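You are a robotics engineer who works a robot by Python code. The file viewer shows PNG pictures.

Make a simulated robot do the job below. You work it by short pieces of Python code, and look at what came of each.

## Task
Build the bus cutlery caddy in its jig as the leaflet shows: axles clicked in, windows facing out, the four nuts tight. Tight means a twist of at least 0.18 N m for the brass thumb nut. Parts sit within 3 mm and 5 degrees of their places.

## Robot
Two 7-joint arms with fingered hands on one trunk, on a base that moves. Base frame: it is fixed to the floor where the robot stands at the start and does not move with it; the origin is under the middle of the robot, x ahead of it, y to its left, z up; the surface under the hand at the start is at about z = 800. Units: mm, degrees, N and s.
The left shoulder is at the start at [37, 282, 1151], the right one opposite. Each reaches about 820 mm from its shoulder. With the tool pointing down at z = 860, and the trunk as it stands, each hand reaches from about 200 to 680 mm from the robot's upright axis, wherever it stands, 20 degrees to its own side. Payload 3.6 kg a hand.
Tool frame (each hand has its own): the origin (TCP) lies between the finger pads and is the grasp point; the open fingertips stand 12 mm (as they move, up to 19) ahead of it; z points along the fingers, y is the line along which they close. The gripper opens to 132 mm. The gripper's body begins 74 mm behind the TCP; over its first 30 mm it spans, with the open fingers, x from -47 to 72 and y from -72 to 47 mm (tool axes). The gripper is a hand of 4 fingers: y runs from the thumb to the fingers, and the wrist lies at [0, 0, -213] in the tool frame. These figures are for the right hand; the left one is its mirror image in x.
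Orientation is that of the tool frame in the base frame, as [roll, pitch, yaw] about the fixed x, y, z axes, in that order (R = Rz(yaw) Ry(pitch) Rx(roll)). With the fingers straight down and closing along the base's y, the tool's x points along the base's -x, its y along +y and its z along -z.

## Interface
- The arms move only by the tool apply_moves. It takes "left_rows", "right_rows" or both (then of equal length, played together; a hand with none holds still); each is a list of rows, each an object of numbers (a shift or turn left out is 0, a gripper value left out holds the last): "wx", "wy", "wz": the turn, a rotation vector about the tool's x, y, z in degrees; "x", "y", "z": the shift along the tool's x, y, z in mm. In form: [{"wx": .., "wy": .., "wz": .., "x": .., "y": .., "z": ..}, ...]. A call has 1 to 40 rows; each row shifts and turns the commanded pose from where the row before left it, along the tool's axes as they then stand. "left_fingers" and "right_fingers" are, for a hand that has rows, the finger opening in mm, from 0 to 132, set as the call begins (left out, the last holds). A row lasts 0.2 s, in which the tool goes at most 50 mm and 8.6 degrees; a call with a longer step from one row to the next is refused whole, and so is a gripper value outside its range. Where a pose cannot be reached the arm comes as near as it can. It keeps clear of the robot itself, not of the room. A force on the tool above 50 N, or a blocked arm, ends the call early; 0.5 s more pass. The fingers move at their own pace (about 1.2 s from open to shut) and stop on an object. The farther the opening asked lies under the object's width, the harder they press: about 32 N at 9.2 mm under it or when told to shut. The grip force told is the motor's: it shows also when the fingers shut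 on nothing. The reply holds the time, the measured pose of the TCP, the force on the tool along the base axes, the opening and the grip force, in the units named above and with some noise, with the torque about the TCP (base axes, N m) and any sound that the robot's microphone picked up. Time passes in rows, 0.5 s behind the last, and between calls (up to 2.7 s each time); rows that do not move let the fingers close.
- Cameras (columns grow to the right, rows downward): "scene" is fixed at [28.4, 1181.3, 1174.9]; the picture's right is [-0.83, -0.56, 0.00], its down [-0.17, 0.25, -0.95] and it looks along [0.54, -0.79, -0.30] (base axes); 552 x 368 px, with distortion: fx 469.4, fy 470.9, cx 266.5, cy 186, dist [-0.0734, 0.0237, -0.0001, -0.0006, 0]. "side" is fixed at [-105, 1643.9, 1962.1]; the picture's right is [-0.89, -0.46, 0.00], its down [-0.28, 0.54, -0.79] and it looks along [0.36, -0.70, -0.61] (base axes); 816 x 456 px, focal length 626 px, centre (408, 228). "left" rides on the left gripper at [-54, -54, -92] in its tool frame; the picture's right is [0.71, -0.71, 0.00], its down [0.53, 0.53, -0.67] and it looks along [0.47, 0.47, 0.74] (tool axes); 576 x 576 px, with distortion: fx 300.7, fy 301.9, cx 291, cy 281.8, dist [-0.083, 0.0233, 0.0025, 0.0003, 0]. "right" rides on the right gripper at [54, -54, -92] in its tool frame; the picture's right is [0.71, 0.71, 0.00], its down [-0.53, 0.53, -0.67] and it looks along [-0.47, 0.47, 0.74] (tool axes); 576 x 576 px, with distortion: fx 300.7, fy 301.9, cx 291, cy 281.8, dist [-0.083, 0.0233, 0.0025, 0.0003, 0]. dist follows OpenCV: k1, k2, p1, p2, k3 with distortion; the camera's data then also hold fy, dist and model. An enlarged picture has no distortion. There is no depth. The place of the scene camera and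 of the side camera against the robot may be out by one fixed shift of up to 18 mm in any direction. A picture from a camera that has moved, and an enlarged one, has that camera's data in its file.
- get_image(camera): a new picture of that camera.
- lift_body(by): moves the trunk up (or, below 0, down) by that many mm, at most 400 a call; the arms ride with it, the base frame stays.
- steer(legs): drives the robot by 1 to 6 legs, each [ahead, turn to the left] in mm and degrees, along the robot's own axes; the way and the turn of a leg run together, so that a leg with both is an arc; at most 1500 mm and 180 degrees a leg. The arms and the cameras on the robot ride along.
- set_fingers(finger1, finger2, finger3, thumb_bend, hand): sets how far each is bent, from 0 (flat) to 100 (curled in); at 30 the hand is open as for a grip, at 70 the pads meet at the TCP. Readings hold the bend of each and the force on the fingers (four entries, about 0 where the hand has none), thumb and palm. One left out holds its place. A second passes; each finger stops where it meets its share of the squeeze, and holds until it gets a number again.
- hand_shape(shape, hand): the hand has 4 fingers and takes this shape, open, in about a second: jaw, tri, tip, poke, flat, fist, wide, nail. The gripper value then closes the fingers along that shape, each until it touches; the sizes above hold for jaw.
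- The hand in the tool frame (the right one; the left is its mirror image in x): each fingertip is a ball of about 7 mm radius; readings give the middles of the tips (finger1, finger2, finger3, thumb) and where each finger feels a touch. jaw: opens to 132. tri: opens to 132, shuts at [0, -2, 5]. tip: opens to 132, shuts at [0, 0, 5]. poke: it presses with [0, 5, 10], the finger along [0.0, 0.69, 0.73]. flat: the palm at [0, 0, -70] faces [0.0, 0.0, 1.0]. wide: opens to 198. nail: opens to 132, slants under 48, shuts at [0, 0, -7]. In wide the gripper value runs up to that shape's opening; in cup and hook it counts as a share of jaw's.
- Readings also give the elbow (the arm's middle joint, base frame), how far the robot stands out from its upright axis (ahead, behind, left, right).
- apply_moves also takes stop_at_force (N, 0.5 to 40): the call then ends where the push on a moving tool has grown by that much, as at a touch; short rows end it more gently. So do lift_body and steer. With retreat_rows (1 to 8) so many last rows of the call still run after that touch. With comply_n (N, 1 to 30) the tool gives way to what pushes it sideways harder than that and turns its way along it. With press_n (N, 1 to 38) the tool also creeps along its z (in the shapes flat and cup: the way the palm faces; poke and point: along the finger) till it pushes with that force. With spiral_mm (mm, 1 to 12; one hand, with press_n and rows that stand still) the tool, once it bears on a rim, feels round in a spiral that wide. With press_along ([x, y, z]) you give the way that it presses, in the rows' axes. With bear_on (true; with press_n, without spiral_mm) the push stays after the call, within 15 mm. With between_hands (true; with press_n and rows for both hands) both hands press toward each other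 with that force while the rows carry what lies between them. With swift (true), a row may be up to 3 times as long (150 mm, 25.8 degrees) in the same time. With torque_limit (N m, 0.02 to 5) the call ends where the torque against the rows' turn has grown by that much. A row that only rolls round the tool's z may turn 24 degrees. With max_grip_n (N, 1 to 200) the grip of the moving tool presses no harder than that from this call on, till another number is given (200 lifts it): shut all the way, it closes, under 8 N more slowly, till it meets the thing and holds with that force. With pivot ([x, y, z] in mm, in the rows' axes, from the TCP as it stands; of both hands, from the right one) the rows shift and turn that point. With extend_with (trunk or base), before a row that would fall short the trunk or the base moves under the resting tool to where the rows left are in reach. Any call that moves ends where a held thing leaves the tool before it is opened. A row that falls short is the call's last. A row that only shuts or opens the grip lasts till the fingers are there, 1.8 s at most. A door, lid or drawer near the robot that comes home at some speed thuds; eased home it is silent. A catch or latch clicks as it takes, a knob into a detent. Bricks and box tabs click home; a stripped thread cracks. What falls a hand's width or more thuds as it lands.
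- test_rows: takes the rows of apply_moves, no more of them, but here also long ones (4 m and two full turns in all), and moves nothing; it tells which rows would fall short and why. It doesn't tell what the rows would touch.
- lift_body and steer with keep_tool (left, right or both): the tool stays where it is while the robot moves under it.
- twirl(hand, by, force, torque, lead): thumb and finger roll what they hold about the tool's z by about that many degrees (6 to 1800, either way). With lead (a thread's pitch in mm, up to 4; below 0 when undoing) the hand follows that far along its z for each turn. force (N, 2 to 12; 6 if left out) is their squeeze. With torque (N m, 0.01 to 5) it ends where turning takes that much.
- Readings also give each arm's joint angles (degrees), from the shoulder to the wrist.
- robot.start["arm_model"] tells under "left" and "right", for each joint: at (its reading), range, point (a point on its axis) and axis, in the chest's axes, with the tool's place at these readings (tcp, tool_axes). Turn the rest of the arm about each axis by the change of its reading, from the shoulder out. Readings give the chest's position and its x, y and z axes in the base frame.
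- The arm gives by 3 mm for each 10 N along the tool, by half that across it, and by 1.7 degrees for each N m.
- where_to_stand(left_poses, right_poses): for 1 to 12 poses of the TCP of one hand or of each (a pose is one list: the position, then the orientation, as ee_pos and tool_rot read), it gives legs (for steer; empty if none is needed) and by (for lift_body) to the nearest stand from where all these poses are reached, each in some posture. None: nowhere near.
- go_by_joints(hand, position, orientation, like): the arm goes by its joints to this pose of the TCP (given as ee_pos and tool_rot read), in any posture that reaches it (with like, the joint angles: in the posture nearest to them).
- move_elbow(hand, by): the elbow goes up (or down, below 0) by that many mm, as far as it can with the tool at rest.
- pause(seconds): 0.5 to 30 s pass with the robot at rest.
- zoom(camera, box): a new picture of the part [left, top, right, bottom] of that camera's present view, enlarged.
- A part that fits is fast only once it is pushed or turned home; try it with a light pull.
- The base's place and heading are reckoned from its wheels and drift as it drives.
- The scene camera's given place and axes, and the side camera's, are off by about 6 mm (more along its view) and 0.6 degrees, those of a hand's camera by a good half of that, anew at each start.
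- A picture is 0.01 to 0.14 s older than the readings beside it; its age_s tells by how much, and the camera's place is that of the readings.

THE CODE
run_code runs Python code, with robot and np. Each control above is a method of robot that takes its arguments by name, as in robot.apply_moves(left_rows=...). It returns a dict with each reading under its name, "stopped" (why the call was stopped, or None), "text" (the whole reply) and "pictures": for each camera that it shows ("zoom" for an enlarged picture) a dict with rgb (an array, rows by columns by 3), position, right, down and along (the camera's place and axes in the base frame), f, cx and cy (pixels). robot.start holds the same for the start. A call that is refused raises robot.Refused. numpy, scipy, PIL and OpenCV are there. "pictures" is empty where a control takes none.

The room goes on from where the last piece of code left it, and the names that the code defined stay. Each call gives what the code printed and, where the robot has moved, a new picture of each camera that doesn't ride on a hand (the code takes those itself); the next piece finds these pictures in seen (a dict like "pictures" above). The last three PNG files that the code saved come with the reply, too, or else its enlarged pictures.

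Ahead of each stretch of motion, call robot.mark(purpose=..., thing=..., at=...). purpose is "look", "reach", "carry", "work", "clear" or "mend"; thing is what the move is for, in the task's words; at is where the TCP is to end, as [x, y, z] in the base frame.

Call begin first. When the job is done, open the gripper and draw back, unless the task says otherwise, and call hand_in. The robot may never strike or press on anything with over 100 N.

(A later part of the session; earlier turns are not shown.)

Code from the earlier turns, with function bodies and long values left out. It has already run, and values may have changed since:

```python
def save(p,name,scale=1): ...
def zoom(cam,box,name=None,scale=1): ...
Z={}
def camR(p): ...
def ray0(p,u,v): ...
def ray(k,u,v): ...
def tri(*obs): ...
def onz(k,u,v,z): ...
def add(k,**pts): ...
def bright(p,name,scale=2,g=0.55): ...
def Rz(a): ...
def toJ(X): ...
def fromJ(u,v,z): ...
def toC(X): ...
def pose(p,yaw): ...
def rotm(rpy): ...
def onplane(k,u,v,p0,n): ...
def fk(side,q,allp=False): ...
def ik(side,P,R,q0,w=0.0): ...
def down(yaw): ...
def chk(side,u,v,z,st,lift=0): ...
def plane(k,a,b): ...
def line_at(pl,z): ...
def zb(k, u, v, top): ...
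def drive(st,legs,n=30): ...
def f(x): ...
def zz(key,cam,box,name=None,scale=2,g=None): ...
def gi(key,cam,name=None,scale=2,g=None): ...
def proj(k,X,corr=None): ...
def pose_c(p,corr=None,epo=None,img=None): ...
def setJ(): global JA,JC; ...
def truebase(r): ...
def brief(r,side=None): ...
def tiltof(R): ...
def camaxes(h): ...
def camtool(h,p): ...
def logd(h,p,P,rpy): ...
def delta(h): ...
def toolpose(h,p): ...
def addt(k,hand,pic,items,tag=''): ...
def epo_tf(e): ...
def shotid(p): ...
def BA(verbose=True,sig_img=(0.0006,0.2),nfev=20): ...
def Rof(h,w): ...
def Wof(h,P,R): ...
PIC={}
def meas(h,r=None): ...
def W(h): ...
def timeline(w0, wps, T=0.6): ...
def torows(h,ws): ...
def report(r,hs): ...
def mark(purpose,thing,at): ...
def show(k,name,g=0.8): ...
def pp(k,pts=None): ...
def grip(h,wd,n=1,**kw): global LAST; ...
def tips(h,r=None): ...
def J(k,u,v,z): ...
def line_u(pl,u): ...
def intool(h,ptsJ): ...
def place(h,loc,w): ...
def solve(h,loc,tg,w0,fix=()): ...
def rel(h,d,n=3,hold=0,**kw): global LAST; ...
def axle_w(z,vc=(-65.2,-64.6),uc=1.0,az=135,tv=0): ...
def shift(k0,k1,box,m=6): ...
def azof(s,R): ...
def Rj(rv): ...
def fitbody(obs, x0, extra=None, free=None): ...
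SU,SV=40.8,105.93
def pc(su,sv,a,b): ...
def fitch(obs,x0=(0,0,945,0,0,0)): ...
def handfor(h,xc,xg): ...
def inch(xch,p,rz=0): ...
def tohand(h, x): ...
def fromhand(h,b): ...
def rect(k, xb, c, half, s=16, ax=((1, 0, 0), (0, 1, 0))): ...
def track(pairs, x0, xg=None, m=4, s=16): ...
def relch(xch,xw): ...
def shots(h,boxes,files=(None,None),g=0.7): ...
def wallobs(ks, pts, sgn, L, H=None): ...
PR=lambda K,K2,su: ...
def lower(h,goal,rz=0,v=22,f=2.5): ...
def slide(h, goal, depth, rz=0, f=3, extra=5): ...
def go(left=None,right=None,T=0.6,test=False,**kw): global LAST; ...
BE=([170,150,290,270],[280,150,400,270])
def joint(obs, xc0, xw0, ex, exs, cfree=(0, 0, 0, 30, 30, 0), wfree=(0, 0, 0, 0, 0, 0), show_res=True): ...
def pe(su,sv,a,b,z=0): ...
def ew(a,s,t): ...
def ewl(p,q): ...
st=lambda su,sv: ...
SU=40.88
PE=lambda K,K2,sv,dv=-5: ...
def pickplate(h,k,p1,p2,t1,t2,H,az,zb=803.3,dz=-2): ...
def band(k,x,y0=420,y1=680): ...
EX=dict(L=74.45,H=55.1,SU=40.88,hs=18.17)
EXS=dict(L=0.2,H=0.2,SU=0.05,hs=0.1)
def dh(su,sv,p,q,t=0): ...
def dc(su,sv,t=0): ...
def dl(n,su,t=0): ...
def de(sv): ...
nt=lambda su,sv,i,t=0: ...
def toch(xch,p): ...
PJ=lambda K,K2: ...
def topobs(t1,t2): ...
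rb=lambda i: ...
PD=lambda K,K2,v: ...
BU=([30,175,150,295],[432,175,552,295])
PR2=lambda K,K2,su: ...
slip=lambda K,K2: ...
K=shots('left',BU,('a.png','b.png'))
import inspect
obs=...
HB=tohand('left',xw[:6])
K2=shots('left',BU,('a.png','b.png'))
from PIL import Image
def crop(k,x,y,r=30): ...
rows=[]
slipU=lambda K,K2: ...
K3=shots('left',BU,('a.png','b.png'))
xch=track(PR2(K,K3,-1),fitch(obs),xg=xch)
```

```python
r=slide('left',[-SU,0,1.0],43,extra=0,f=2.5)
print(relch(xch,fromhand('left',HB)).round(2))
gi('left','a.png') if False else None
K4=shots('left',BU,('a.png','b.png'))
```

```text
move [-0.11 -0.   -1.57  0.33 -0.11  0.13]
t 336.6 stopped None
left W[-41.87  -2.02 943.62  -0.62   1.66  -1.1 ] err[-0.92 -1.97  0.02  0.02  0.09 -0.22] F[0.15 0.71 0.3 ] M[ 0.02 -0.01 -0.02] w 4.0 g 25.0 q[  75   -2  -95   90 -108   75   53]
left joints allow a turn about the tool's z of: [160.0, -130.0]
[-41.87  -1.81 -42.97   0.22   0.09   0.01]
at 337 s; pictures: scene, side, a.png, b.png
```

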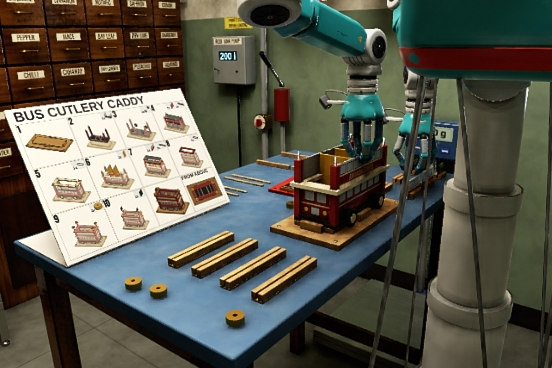

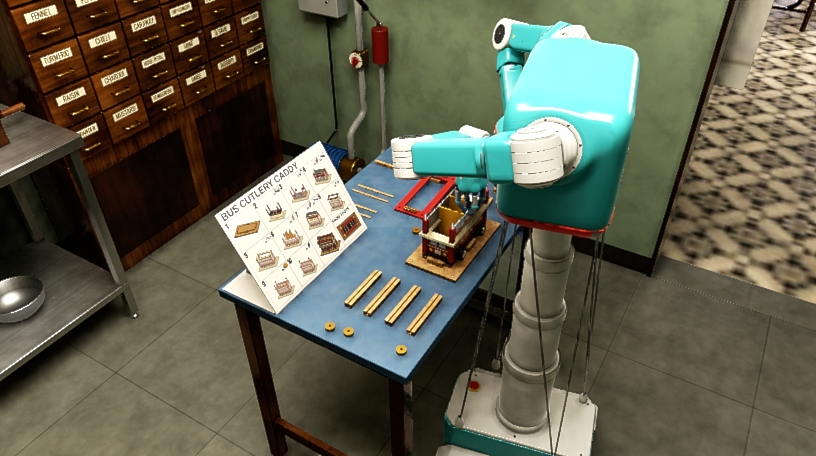

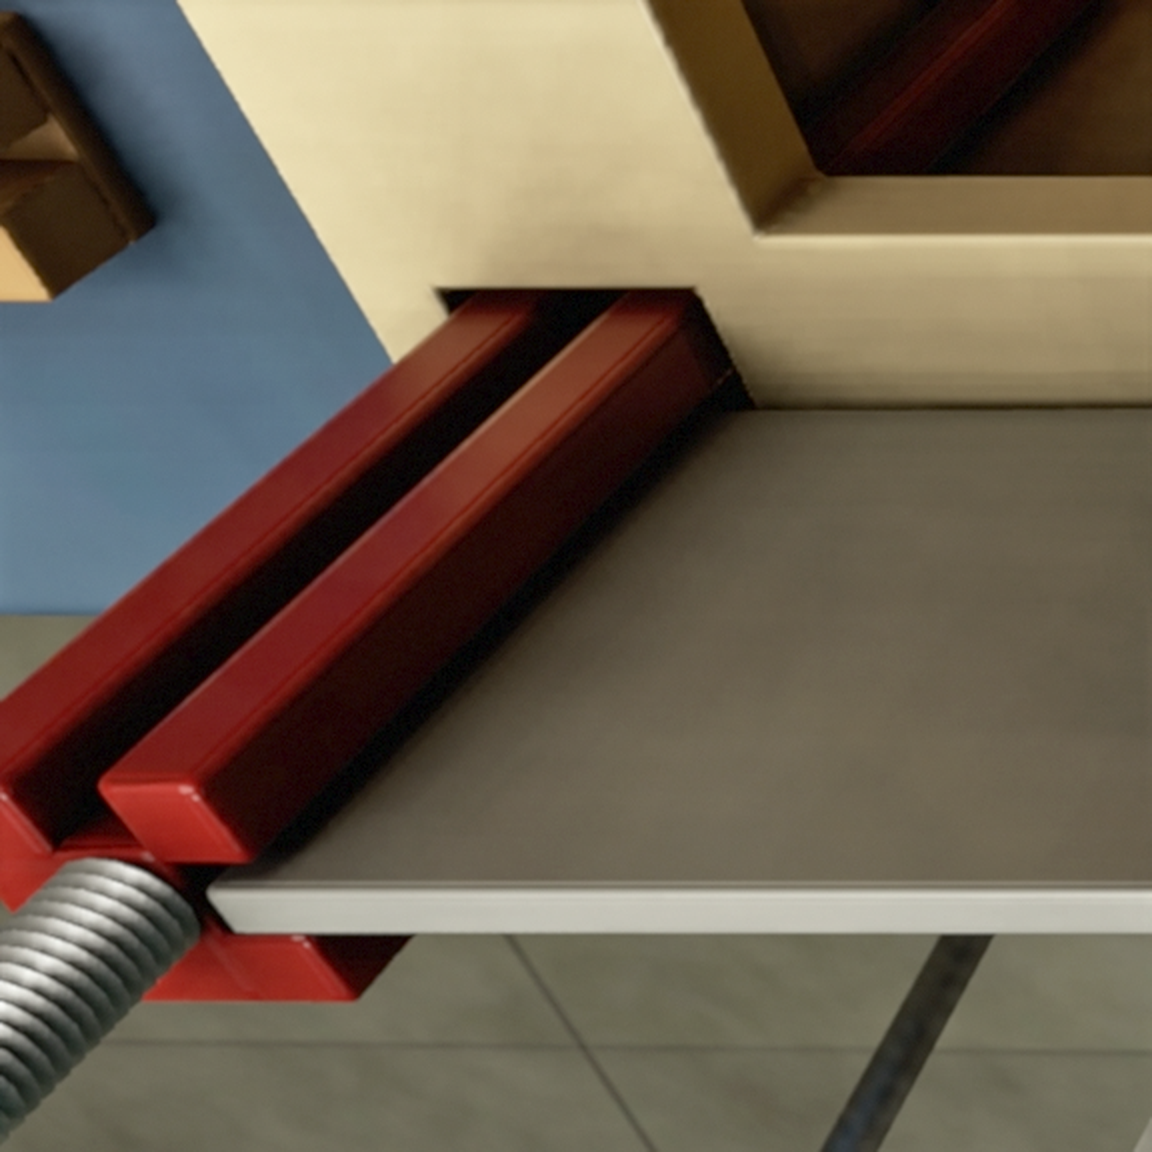

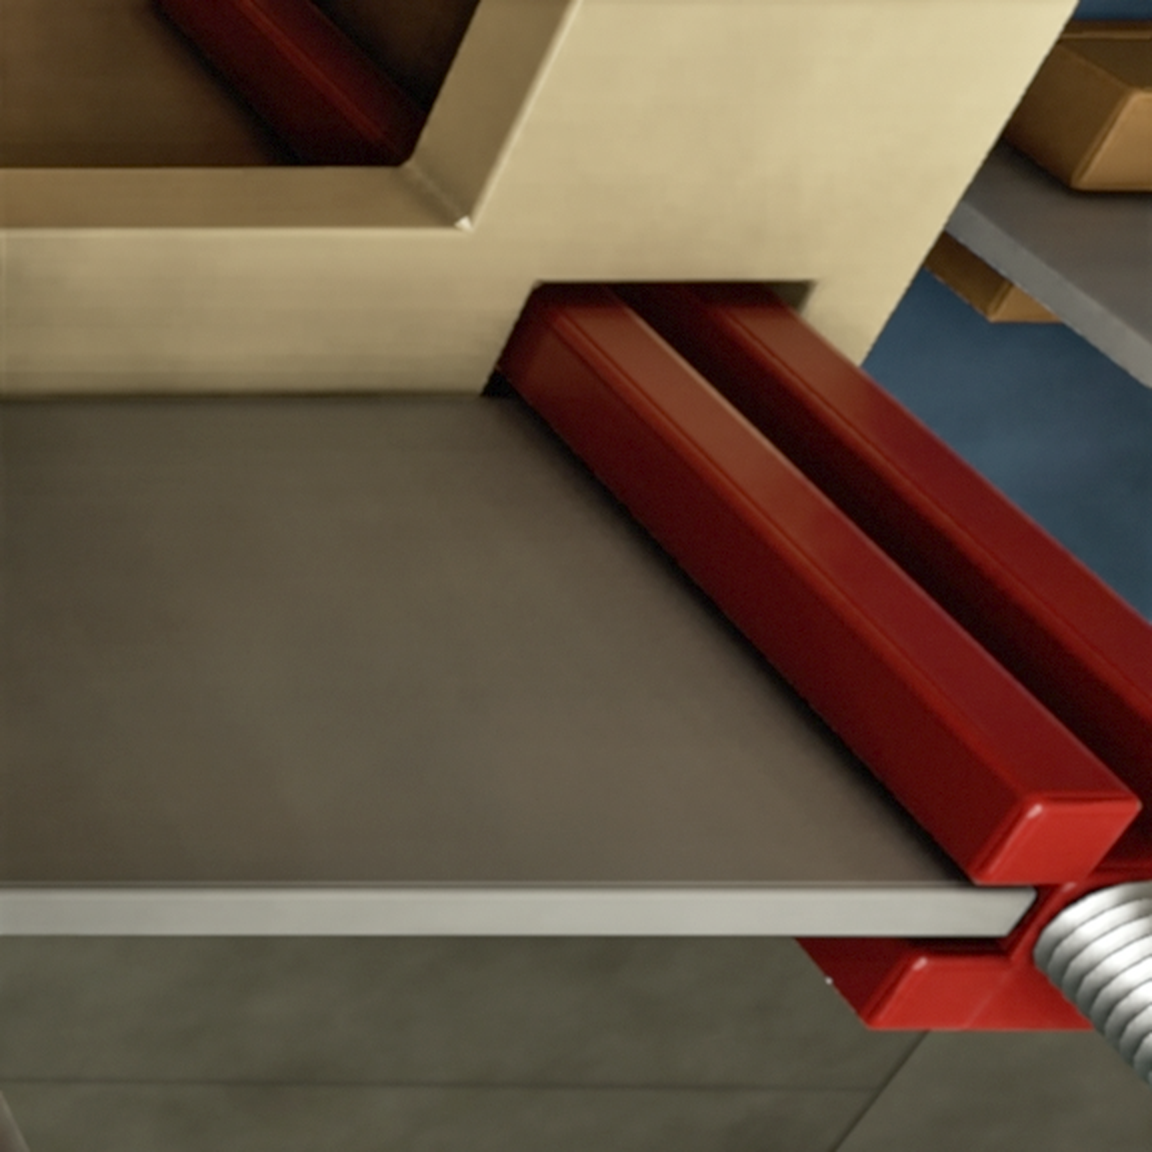

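```python
print(go(left=[((-41.5,-2,1000,-0.6,1,-0.5),70),((-45,120,1010,15),200),((-70,380,930,40),220),((-79,433,880,45),120)],test=True))
mark('clear','near upper long wall',(-79,433,880))
r=grip('left',16,n=2)
w=W('left')
r=go(left=[((w[0],w[1],958,*w[3:]),50),((-41.5,-2,1000,-0.6,1,-0.5),100),((-45,120,1010,15),200),((-70,380,930,40),220),((-79,433,880,45),120)])
zz('s','scene',[280,120,400,215],'a.png',2,0.7)
meas('right'); show(PIC['right'],'b.png',0.7)
```

```text
20 rows
every row is in reach
True
t 338.0 stopped None
left W[-41.8   -2.09 943.88  -0.63   1.64  -1.09] err[-0.86 -2.05  0.29  0.01  0.07 -0.21] F[0.09 0.21 0.2 ] M[0.03 0.02 0.  ] w 15.6 g 0.1 q[  75   -2  -95   90 -108   75   53]
left joints allow a turn about the tool's z of: [160.0, -130.0]
tips [[-15.3, -0.5, 5.7], [-0.2, 14.7, 5.9], [15.6, 0.1, 4.5], [0.1, -14.8, 4.6]] forces [0.0, 0.0, 0.0, 0.0, 0.1, 0.0] bend [65.0, 65.0, 65.0, 65.0] {}
t 342.2 stopped None
left W[-78.87 434.36 880.15  44.87  -0.23   0.04] err[ 0.13  1.36  0.15 -0.13 -0.23  0.04] F[-1.11 -1.38  0.7 ] M[-0.01 -0.03  0.02] w 15.4 g 0.0 q[  54   69 -104  116 -126   48   61]
left joints allow a turn about the tool's z of: [270.0, -180.0]
at 342 s; pictures: scene, side, a.png, b.png
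```

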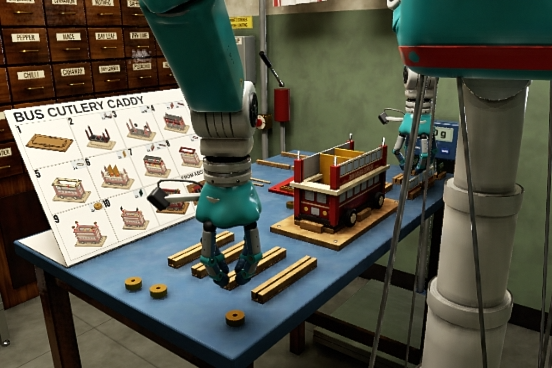

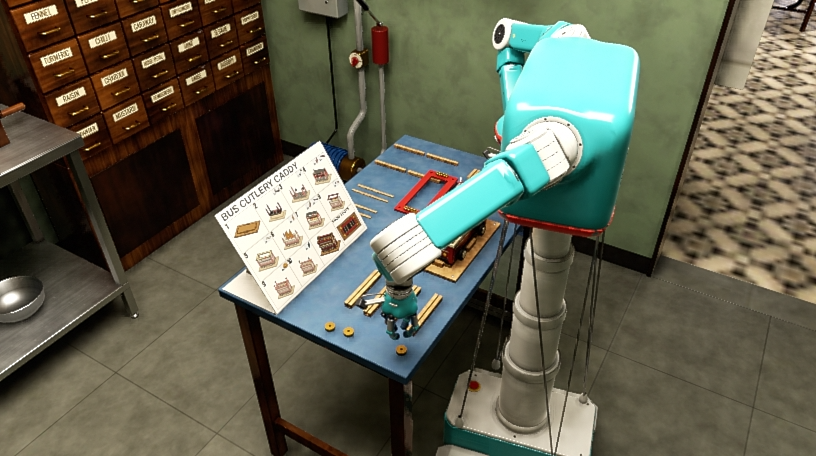

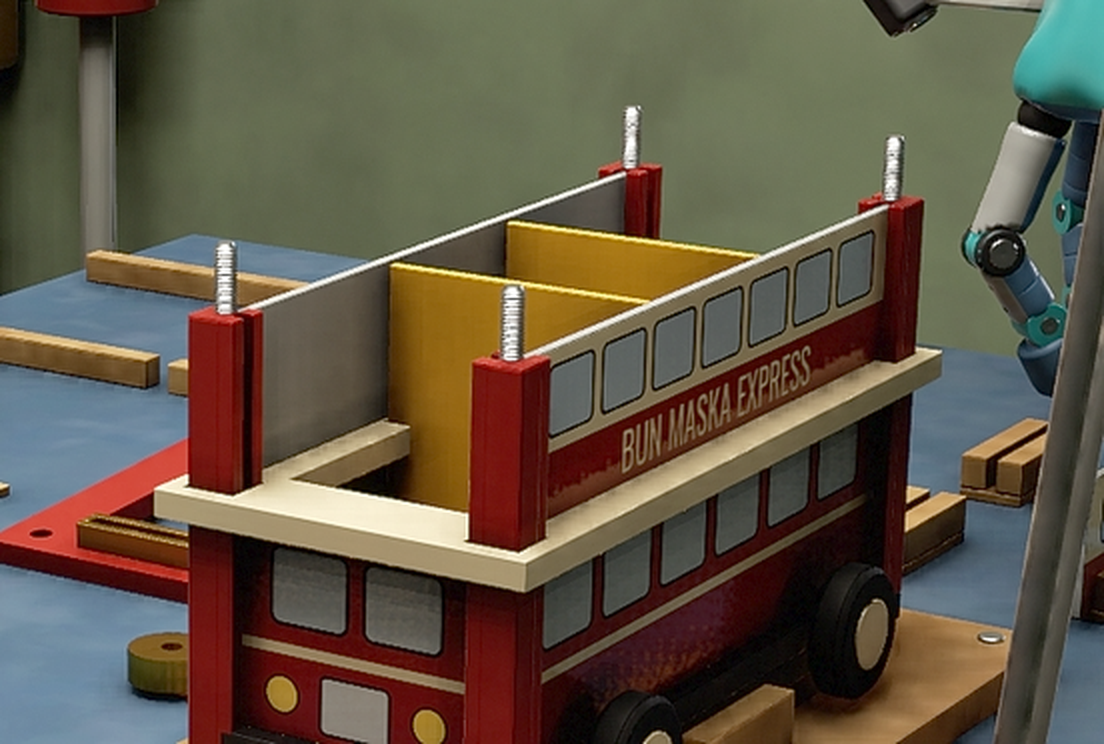

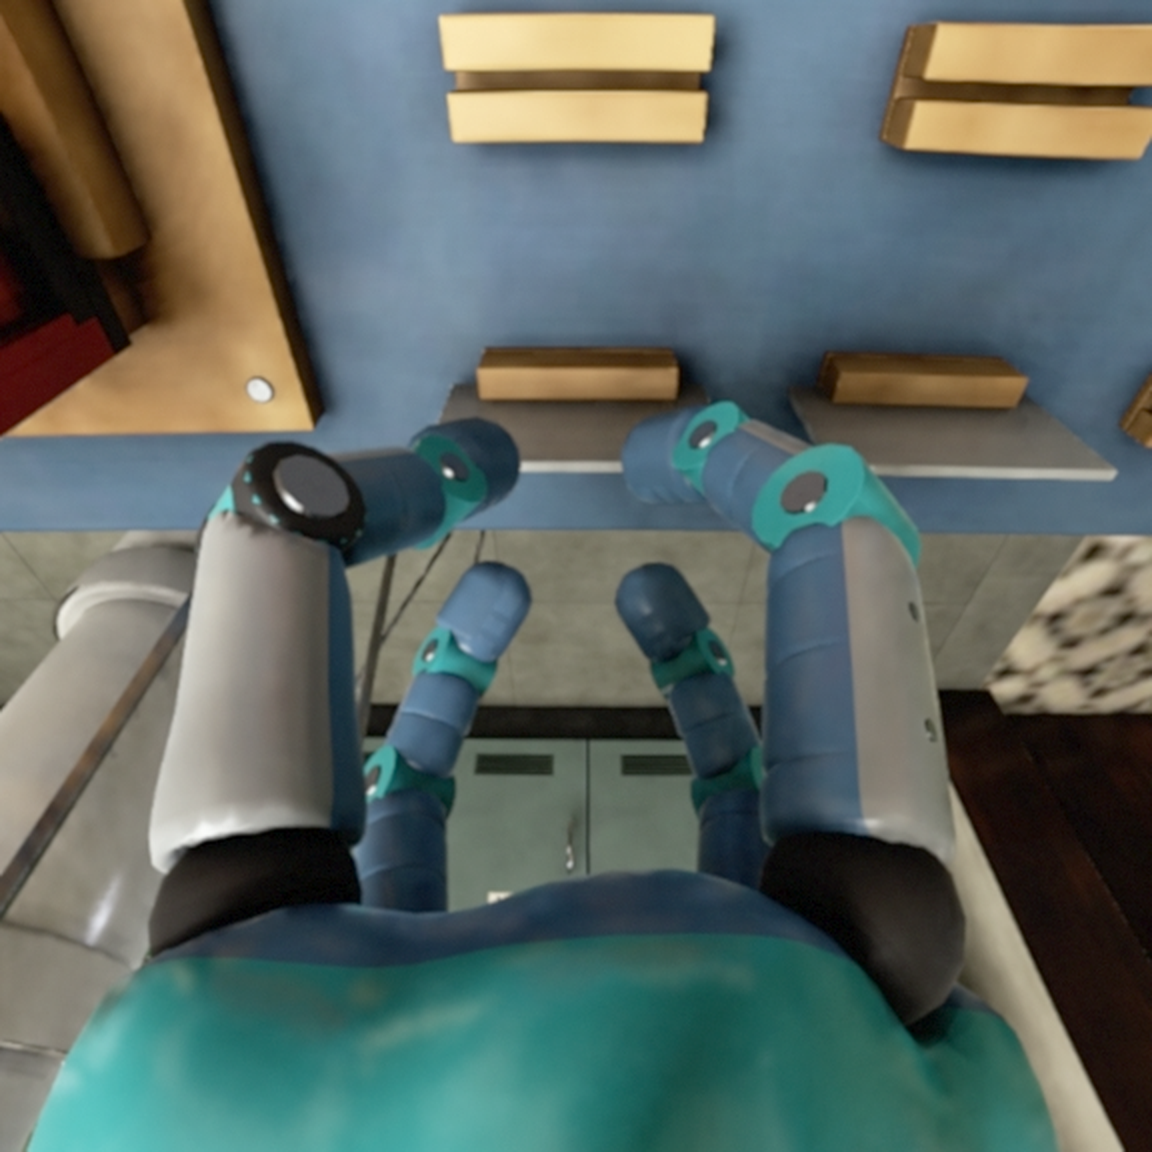

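```python
zz('u1','right',[200,150,380,270],'a.png',2,0.7)
print(Z['u1']['rgb'].shape, BE)
print(EX,EXS)
```

```text
(576, 576, 3) ([170, 150, 290, 270], [280, 150, 400, 270])
{'L': 74.45, 'H': 55.1, 'SU': 40.88, 'hs': 18.17} {'L': 0.2, 'H': 0.2, 'SU': 0.05, 'hs': 0.1}
at 342 s; pictures: a.png
```

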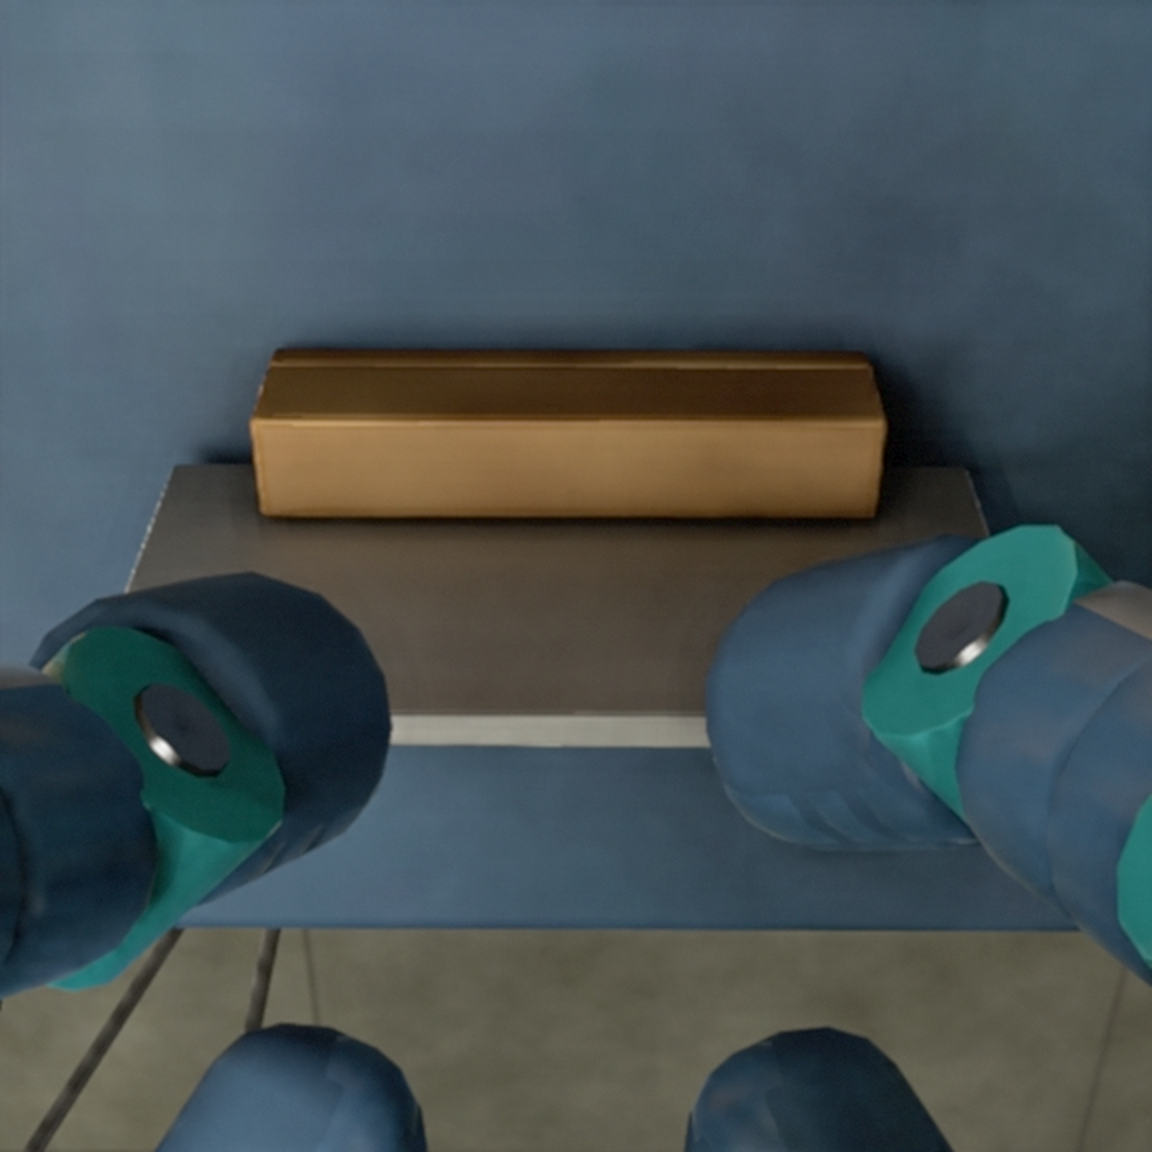

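```python
wp=pickplate('right','u1',(174,465),(968,468),(550,714),(550,746),43.3,360); print(np.round(wp,2), W('right'))
path=[((wp[0],wp[1],868,360),80),((-25,-215,935,345),170),((35,-160,1020,320),200),((25,-40,1030,290),200),((0.3,SV-1,1013,271.2,1.5,-1.7),130)]
print(go(right=[(wp,60)]+path,test=2))
```

```text
L 75.31 bottom [ -67.9  -230.49  803.3 ] top [ -69.41 -229.28  846.6 ]
[ -69.41 -230.49  844.6   360.05    0.      0.  ] [ -67.53 -229.58  881.28  360.35    0.06   -0.33]
23 rows
every row is in reach
[[ -67.5 -229.6  881.3  360.4    0.1   -0.3]
 [ -67.6 -229.6  879.2  360.3    0.1   -0.3]
 [ -67.9 -229.8  873.5  360.3    0.1   -0.3]
 [ -68.4 -230.   864.1  360.2    0.    -0.2]
 [ -68.9 -230.3  856.1  360.1    0.    -0.1]
 [ -68.7 -230.2  857.   359.9    0.    -0. ]
 [ -63.6 -228.4  869.6  358.     0.    -0. ]
 [ -52.6 -224.6  891.9  354.3    0.     0. ]
 [ -36.1 -217.3  918.   348.5    0.     0. ]
 [ -17.7 -205.9  945.   341.6    0.     0. ]
 [   0.9 -191.2  971.7  334.2    0.     0. ]
 [  17.7 -172.7  996.   326.4    0.     0. ]
 [  27.8 -149.8 1013.   318.5    0.     0. ]
 [  31.3 -122.5 1022.5  310.7    0.     0. ]
 [  29.3  -91.6 1025.7  302.9    0.     0. ]
 [  26.5  -61.2 1027.5  295.7    0.    -0. ]
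 [  23.1  -32.8 1027.6  290.     0.2   -0.2]
 [  19.2   -6.4 1026.   285.7    0.4   -0.4]
 [  15.    18.6 1023.1  282.4    0.6   -0.7]
 [  10.8   43.5 1020.2  279.2    0.9   -1. ]
 [   6.5   68.3 1017.3  275.9    1.1   -1.3]
 [   3.1   88.3 1014.9  273.4    1.3   -1.5]
 [   1.1  100.5 1013.5  271.8    1.5   -1.6]
 [   0.3  104.9 1013.   271.2    1.5   -1.7]]
True
at 342 s; pictures: scene, side
```

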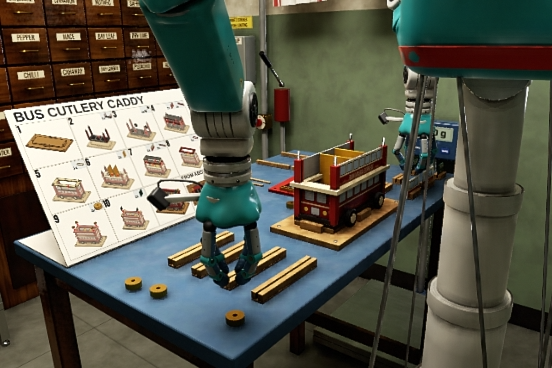

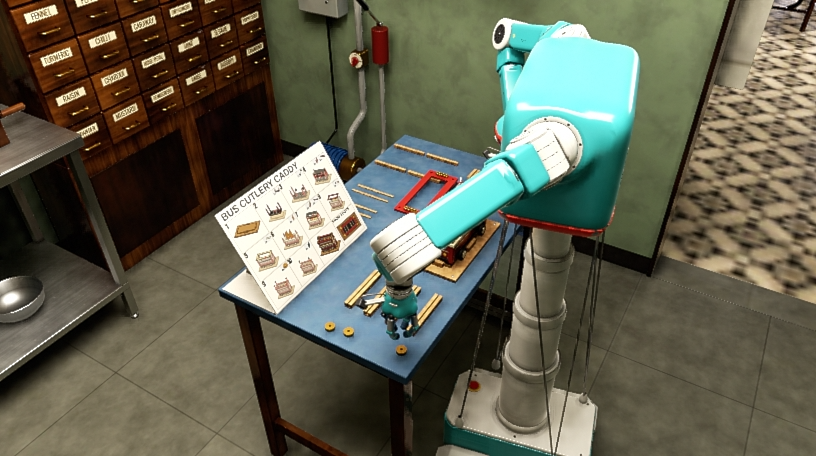

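```python
mark('reach','front upper end wall',wp[:3])
r=go(right=[(wp,50)],T=0.4)
r=grip('right',0,n=2,max_grip_n=25)
w=W('right')
path=[((w[0],w[1],875,360),80),((-25,-220,940,345),170),((35,-180,1022,322),200),((27,-60,1036,292),200),((0.3,SV-1,1013,271.2,1.5,-1.7),130)]
print(go(right=path,test=2))
K=shots('right',BE,('a.png','b.png'))
```

```text
t 343.8 stopped None
right W[ -70.62 -230.8   844.4   360.37   -0.3     0.13] err[-1.21 -0.31 -0.2   0.32 -0.3   0.13] F[-0.43  0.47 -0.6 ] M[-0.03  0.02 -0.03] w 33.8 g 0.0 q[  54   58 -127  127   20  -53 -100]
right joints allow a turn about the tool's z of: [360.0, -90.0]
t 345.5 stopped None
right W[ -70.26 -231.25  844.26  360.36   -0.32    0.18] err[-0.84 -0.76 -0.34  0.31 -0.32  0.18] F[ 0.91 -0.14  0.1 ] M[-0.03 -0.01  0.03] w 2.2 g 24.4 q[  54   58 -127  127   20  -53 -100]
right joints allow a turn about the tool's z of: [360.0, -90.0]
tips [[7.0, -0.2, 5.0], [0.1, 8.3, 4.5], [-6.6, -0.3, 3.8], [-0.4, -6.9, 5.7]] forces [25.1, 23.0, 25.9, 0.1, 26.3, 0.1] bend [70.0, 70.0, 70.0, 69.0] {'right_touch': [[5.8, 2.5, 6.3], [1.7, 5.2, 5.8], [-5.0, -1.7, 5.4], [-2.4, -4.3, 5.1]]}
21 rows
every row is in reach
[[ -70.3 -231.2  844.3  360.4   -0.3    0.2]
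 [ -70.3 -231.2  847.   360.3   -0.3    0.2]
 [ -70.2 -231.2  854.6  360.2   -0.2    0.1]
 [ -66.8 -230.4  869.   359.    -0.1    0.1]
 [ -57.6 -228.1  890.   355.9   -0.     0. ]
 [ -42.5 -223.8  914.7  350.7   -0.     0. ]
 [ -23.3 -216.   941.8  344.     0.     0. ]
 [  -3.6 -205.4  969.2  336.8    0.     0. ]
 [  14.9 -191.   995.   329.1    0.     0. ]
 [  26.8 -170.9 1013.7  321.3    0.     0. ]
 [  31.8 -145.4 1024.9  313.5    0.     0. ]
 [  30.7 -115.1 1029.6  305.8    0.     0. ]
 [  28.4  -84.7 1032.4  298.5    0.    -0. ]
 [  25.5  -56.3 1033.1  292.7    0.1   -0.1]
 [  22.1  -29.9 1031.6  288.3    0.3   -0.3]
 [  18.1   -5.  1028.3  285.1    0.5   -0.6]
 [  14.1   19.7 1024.9  282.     0.7   -0.8]
 [  10.1   44.3 1021.4  278.8    0.9   -1.1]
 [   6.1   68.9 1018.   275.7    1.2   -1.3]
 [   2.9   88.6 1015.3  273.3    1.4   -1.5]
 [   1.   100.6 1013.6  271.7    1.5   -1.7]
 [   0.3  104.9 1013.   271.2    1.5   -1.7]]
True
at 345 s; pictures: scene, side, a.png, b.png
```

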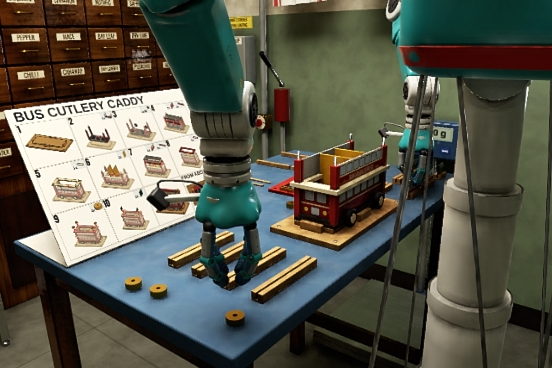

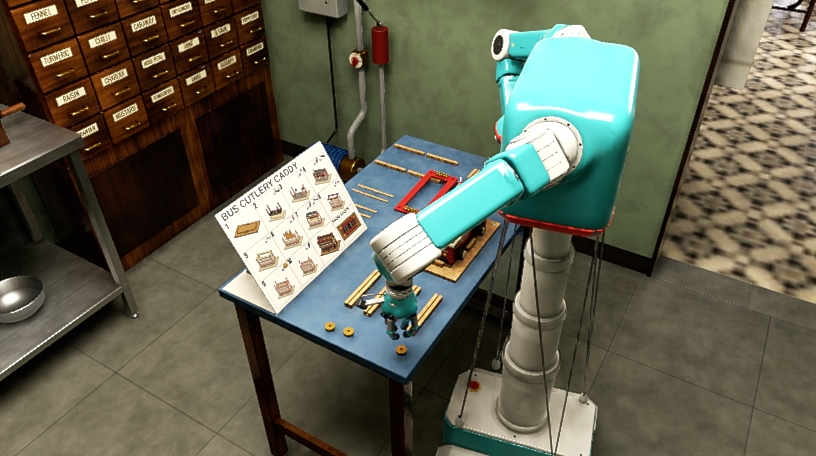

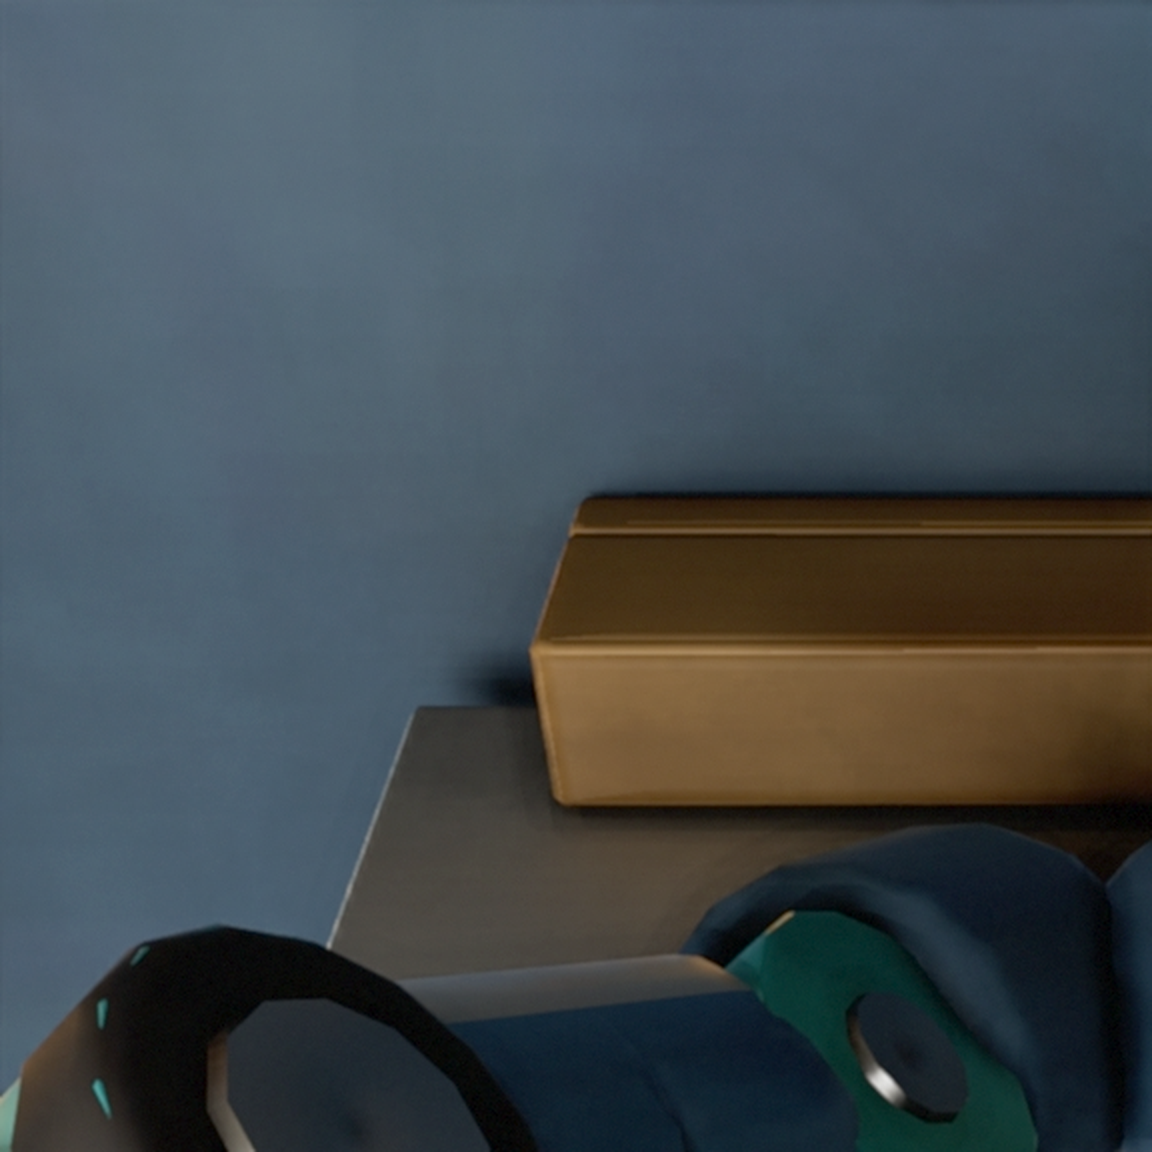

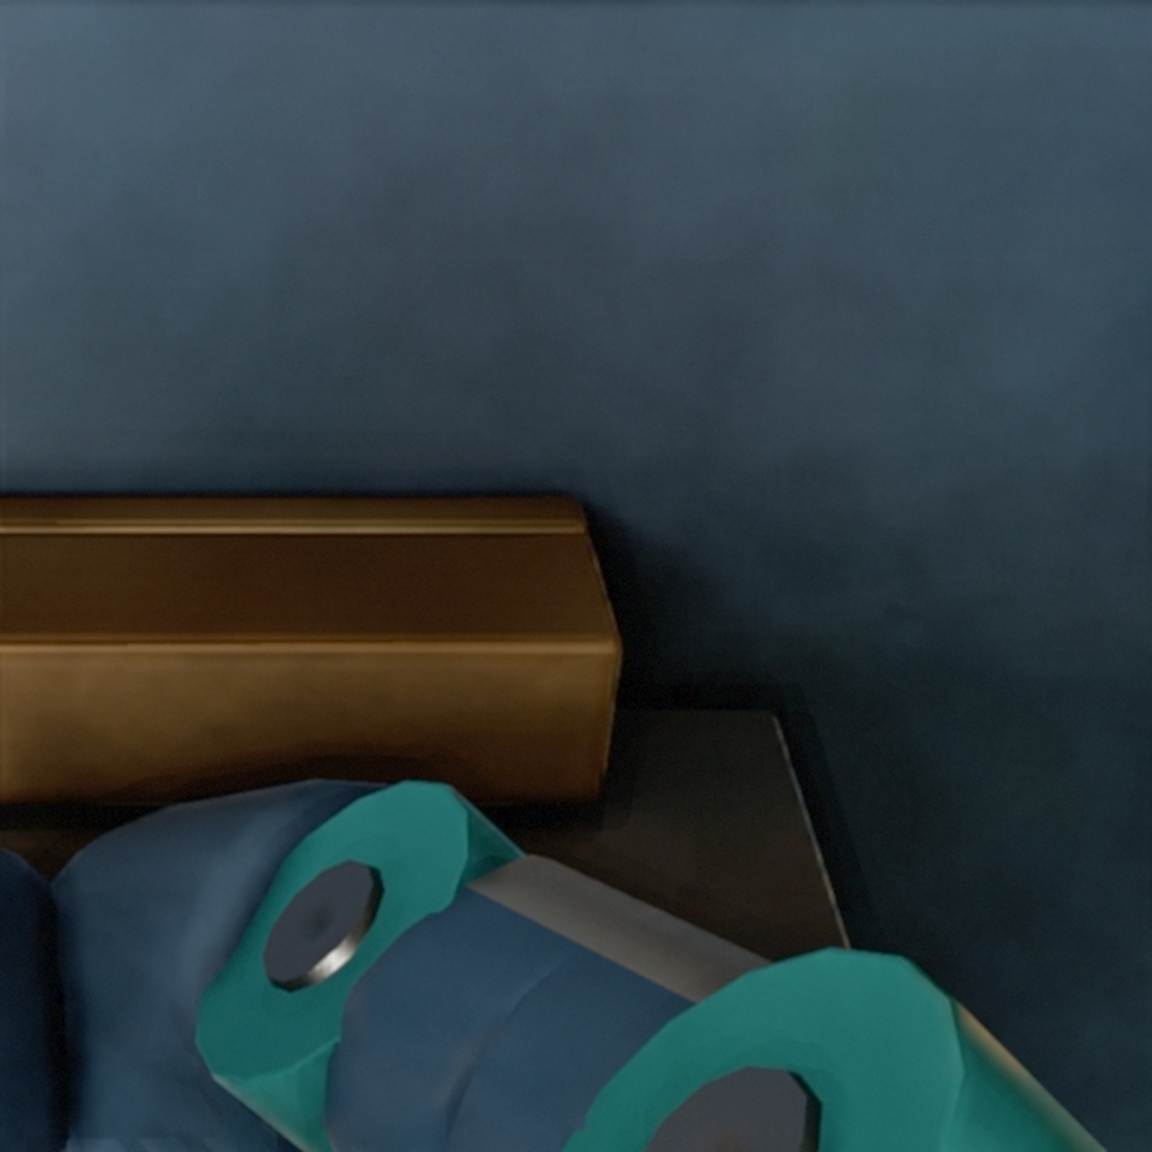

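```python
mark('carry','front upper end wall',(0.3,SV-1,943))
path=[((w[0],w[1],883,360),80),((-25,-220,945,345),170),((35,-180,1022,322),200),((27,-60,1036,292),200),((0.3,SV-1,1013,271.2,1.5,-1.7),130)]
r=go(right=path)
K=shots('right',BE,('a.png','b.png'))
zz('r_top','right',[240,240,336,336]); t1=band('r_top',520); t2=band('r_top',900); print(t1,t2)
zz('s','scene',[280,100,372,161],'c.png',2,0.7)
```

```text
t 350.2 stopped None
right W[   3.56  105.06 1012.42  271.      1.82   -1.65] err[ 3.26  0.13 -0.58 -0.2   0.32  0.05] F[ 0.23 -0.39 -0.2 ] M[ 0.   -0.01  0.  ] w 2.8 g 24.9 q[ 82  19 -92 106  78 -71 -19]
right joints allow a turn about the tool's z of: [210.0, -150.0]
((520, 524.5), (520, 580.5)) ((900, 526.5), (900, 582.5))
at 350 s; pictures: scene, side, a.png, b.png, c.png
```

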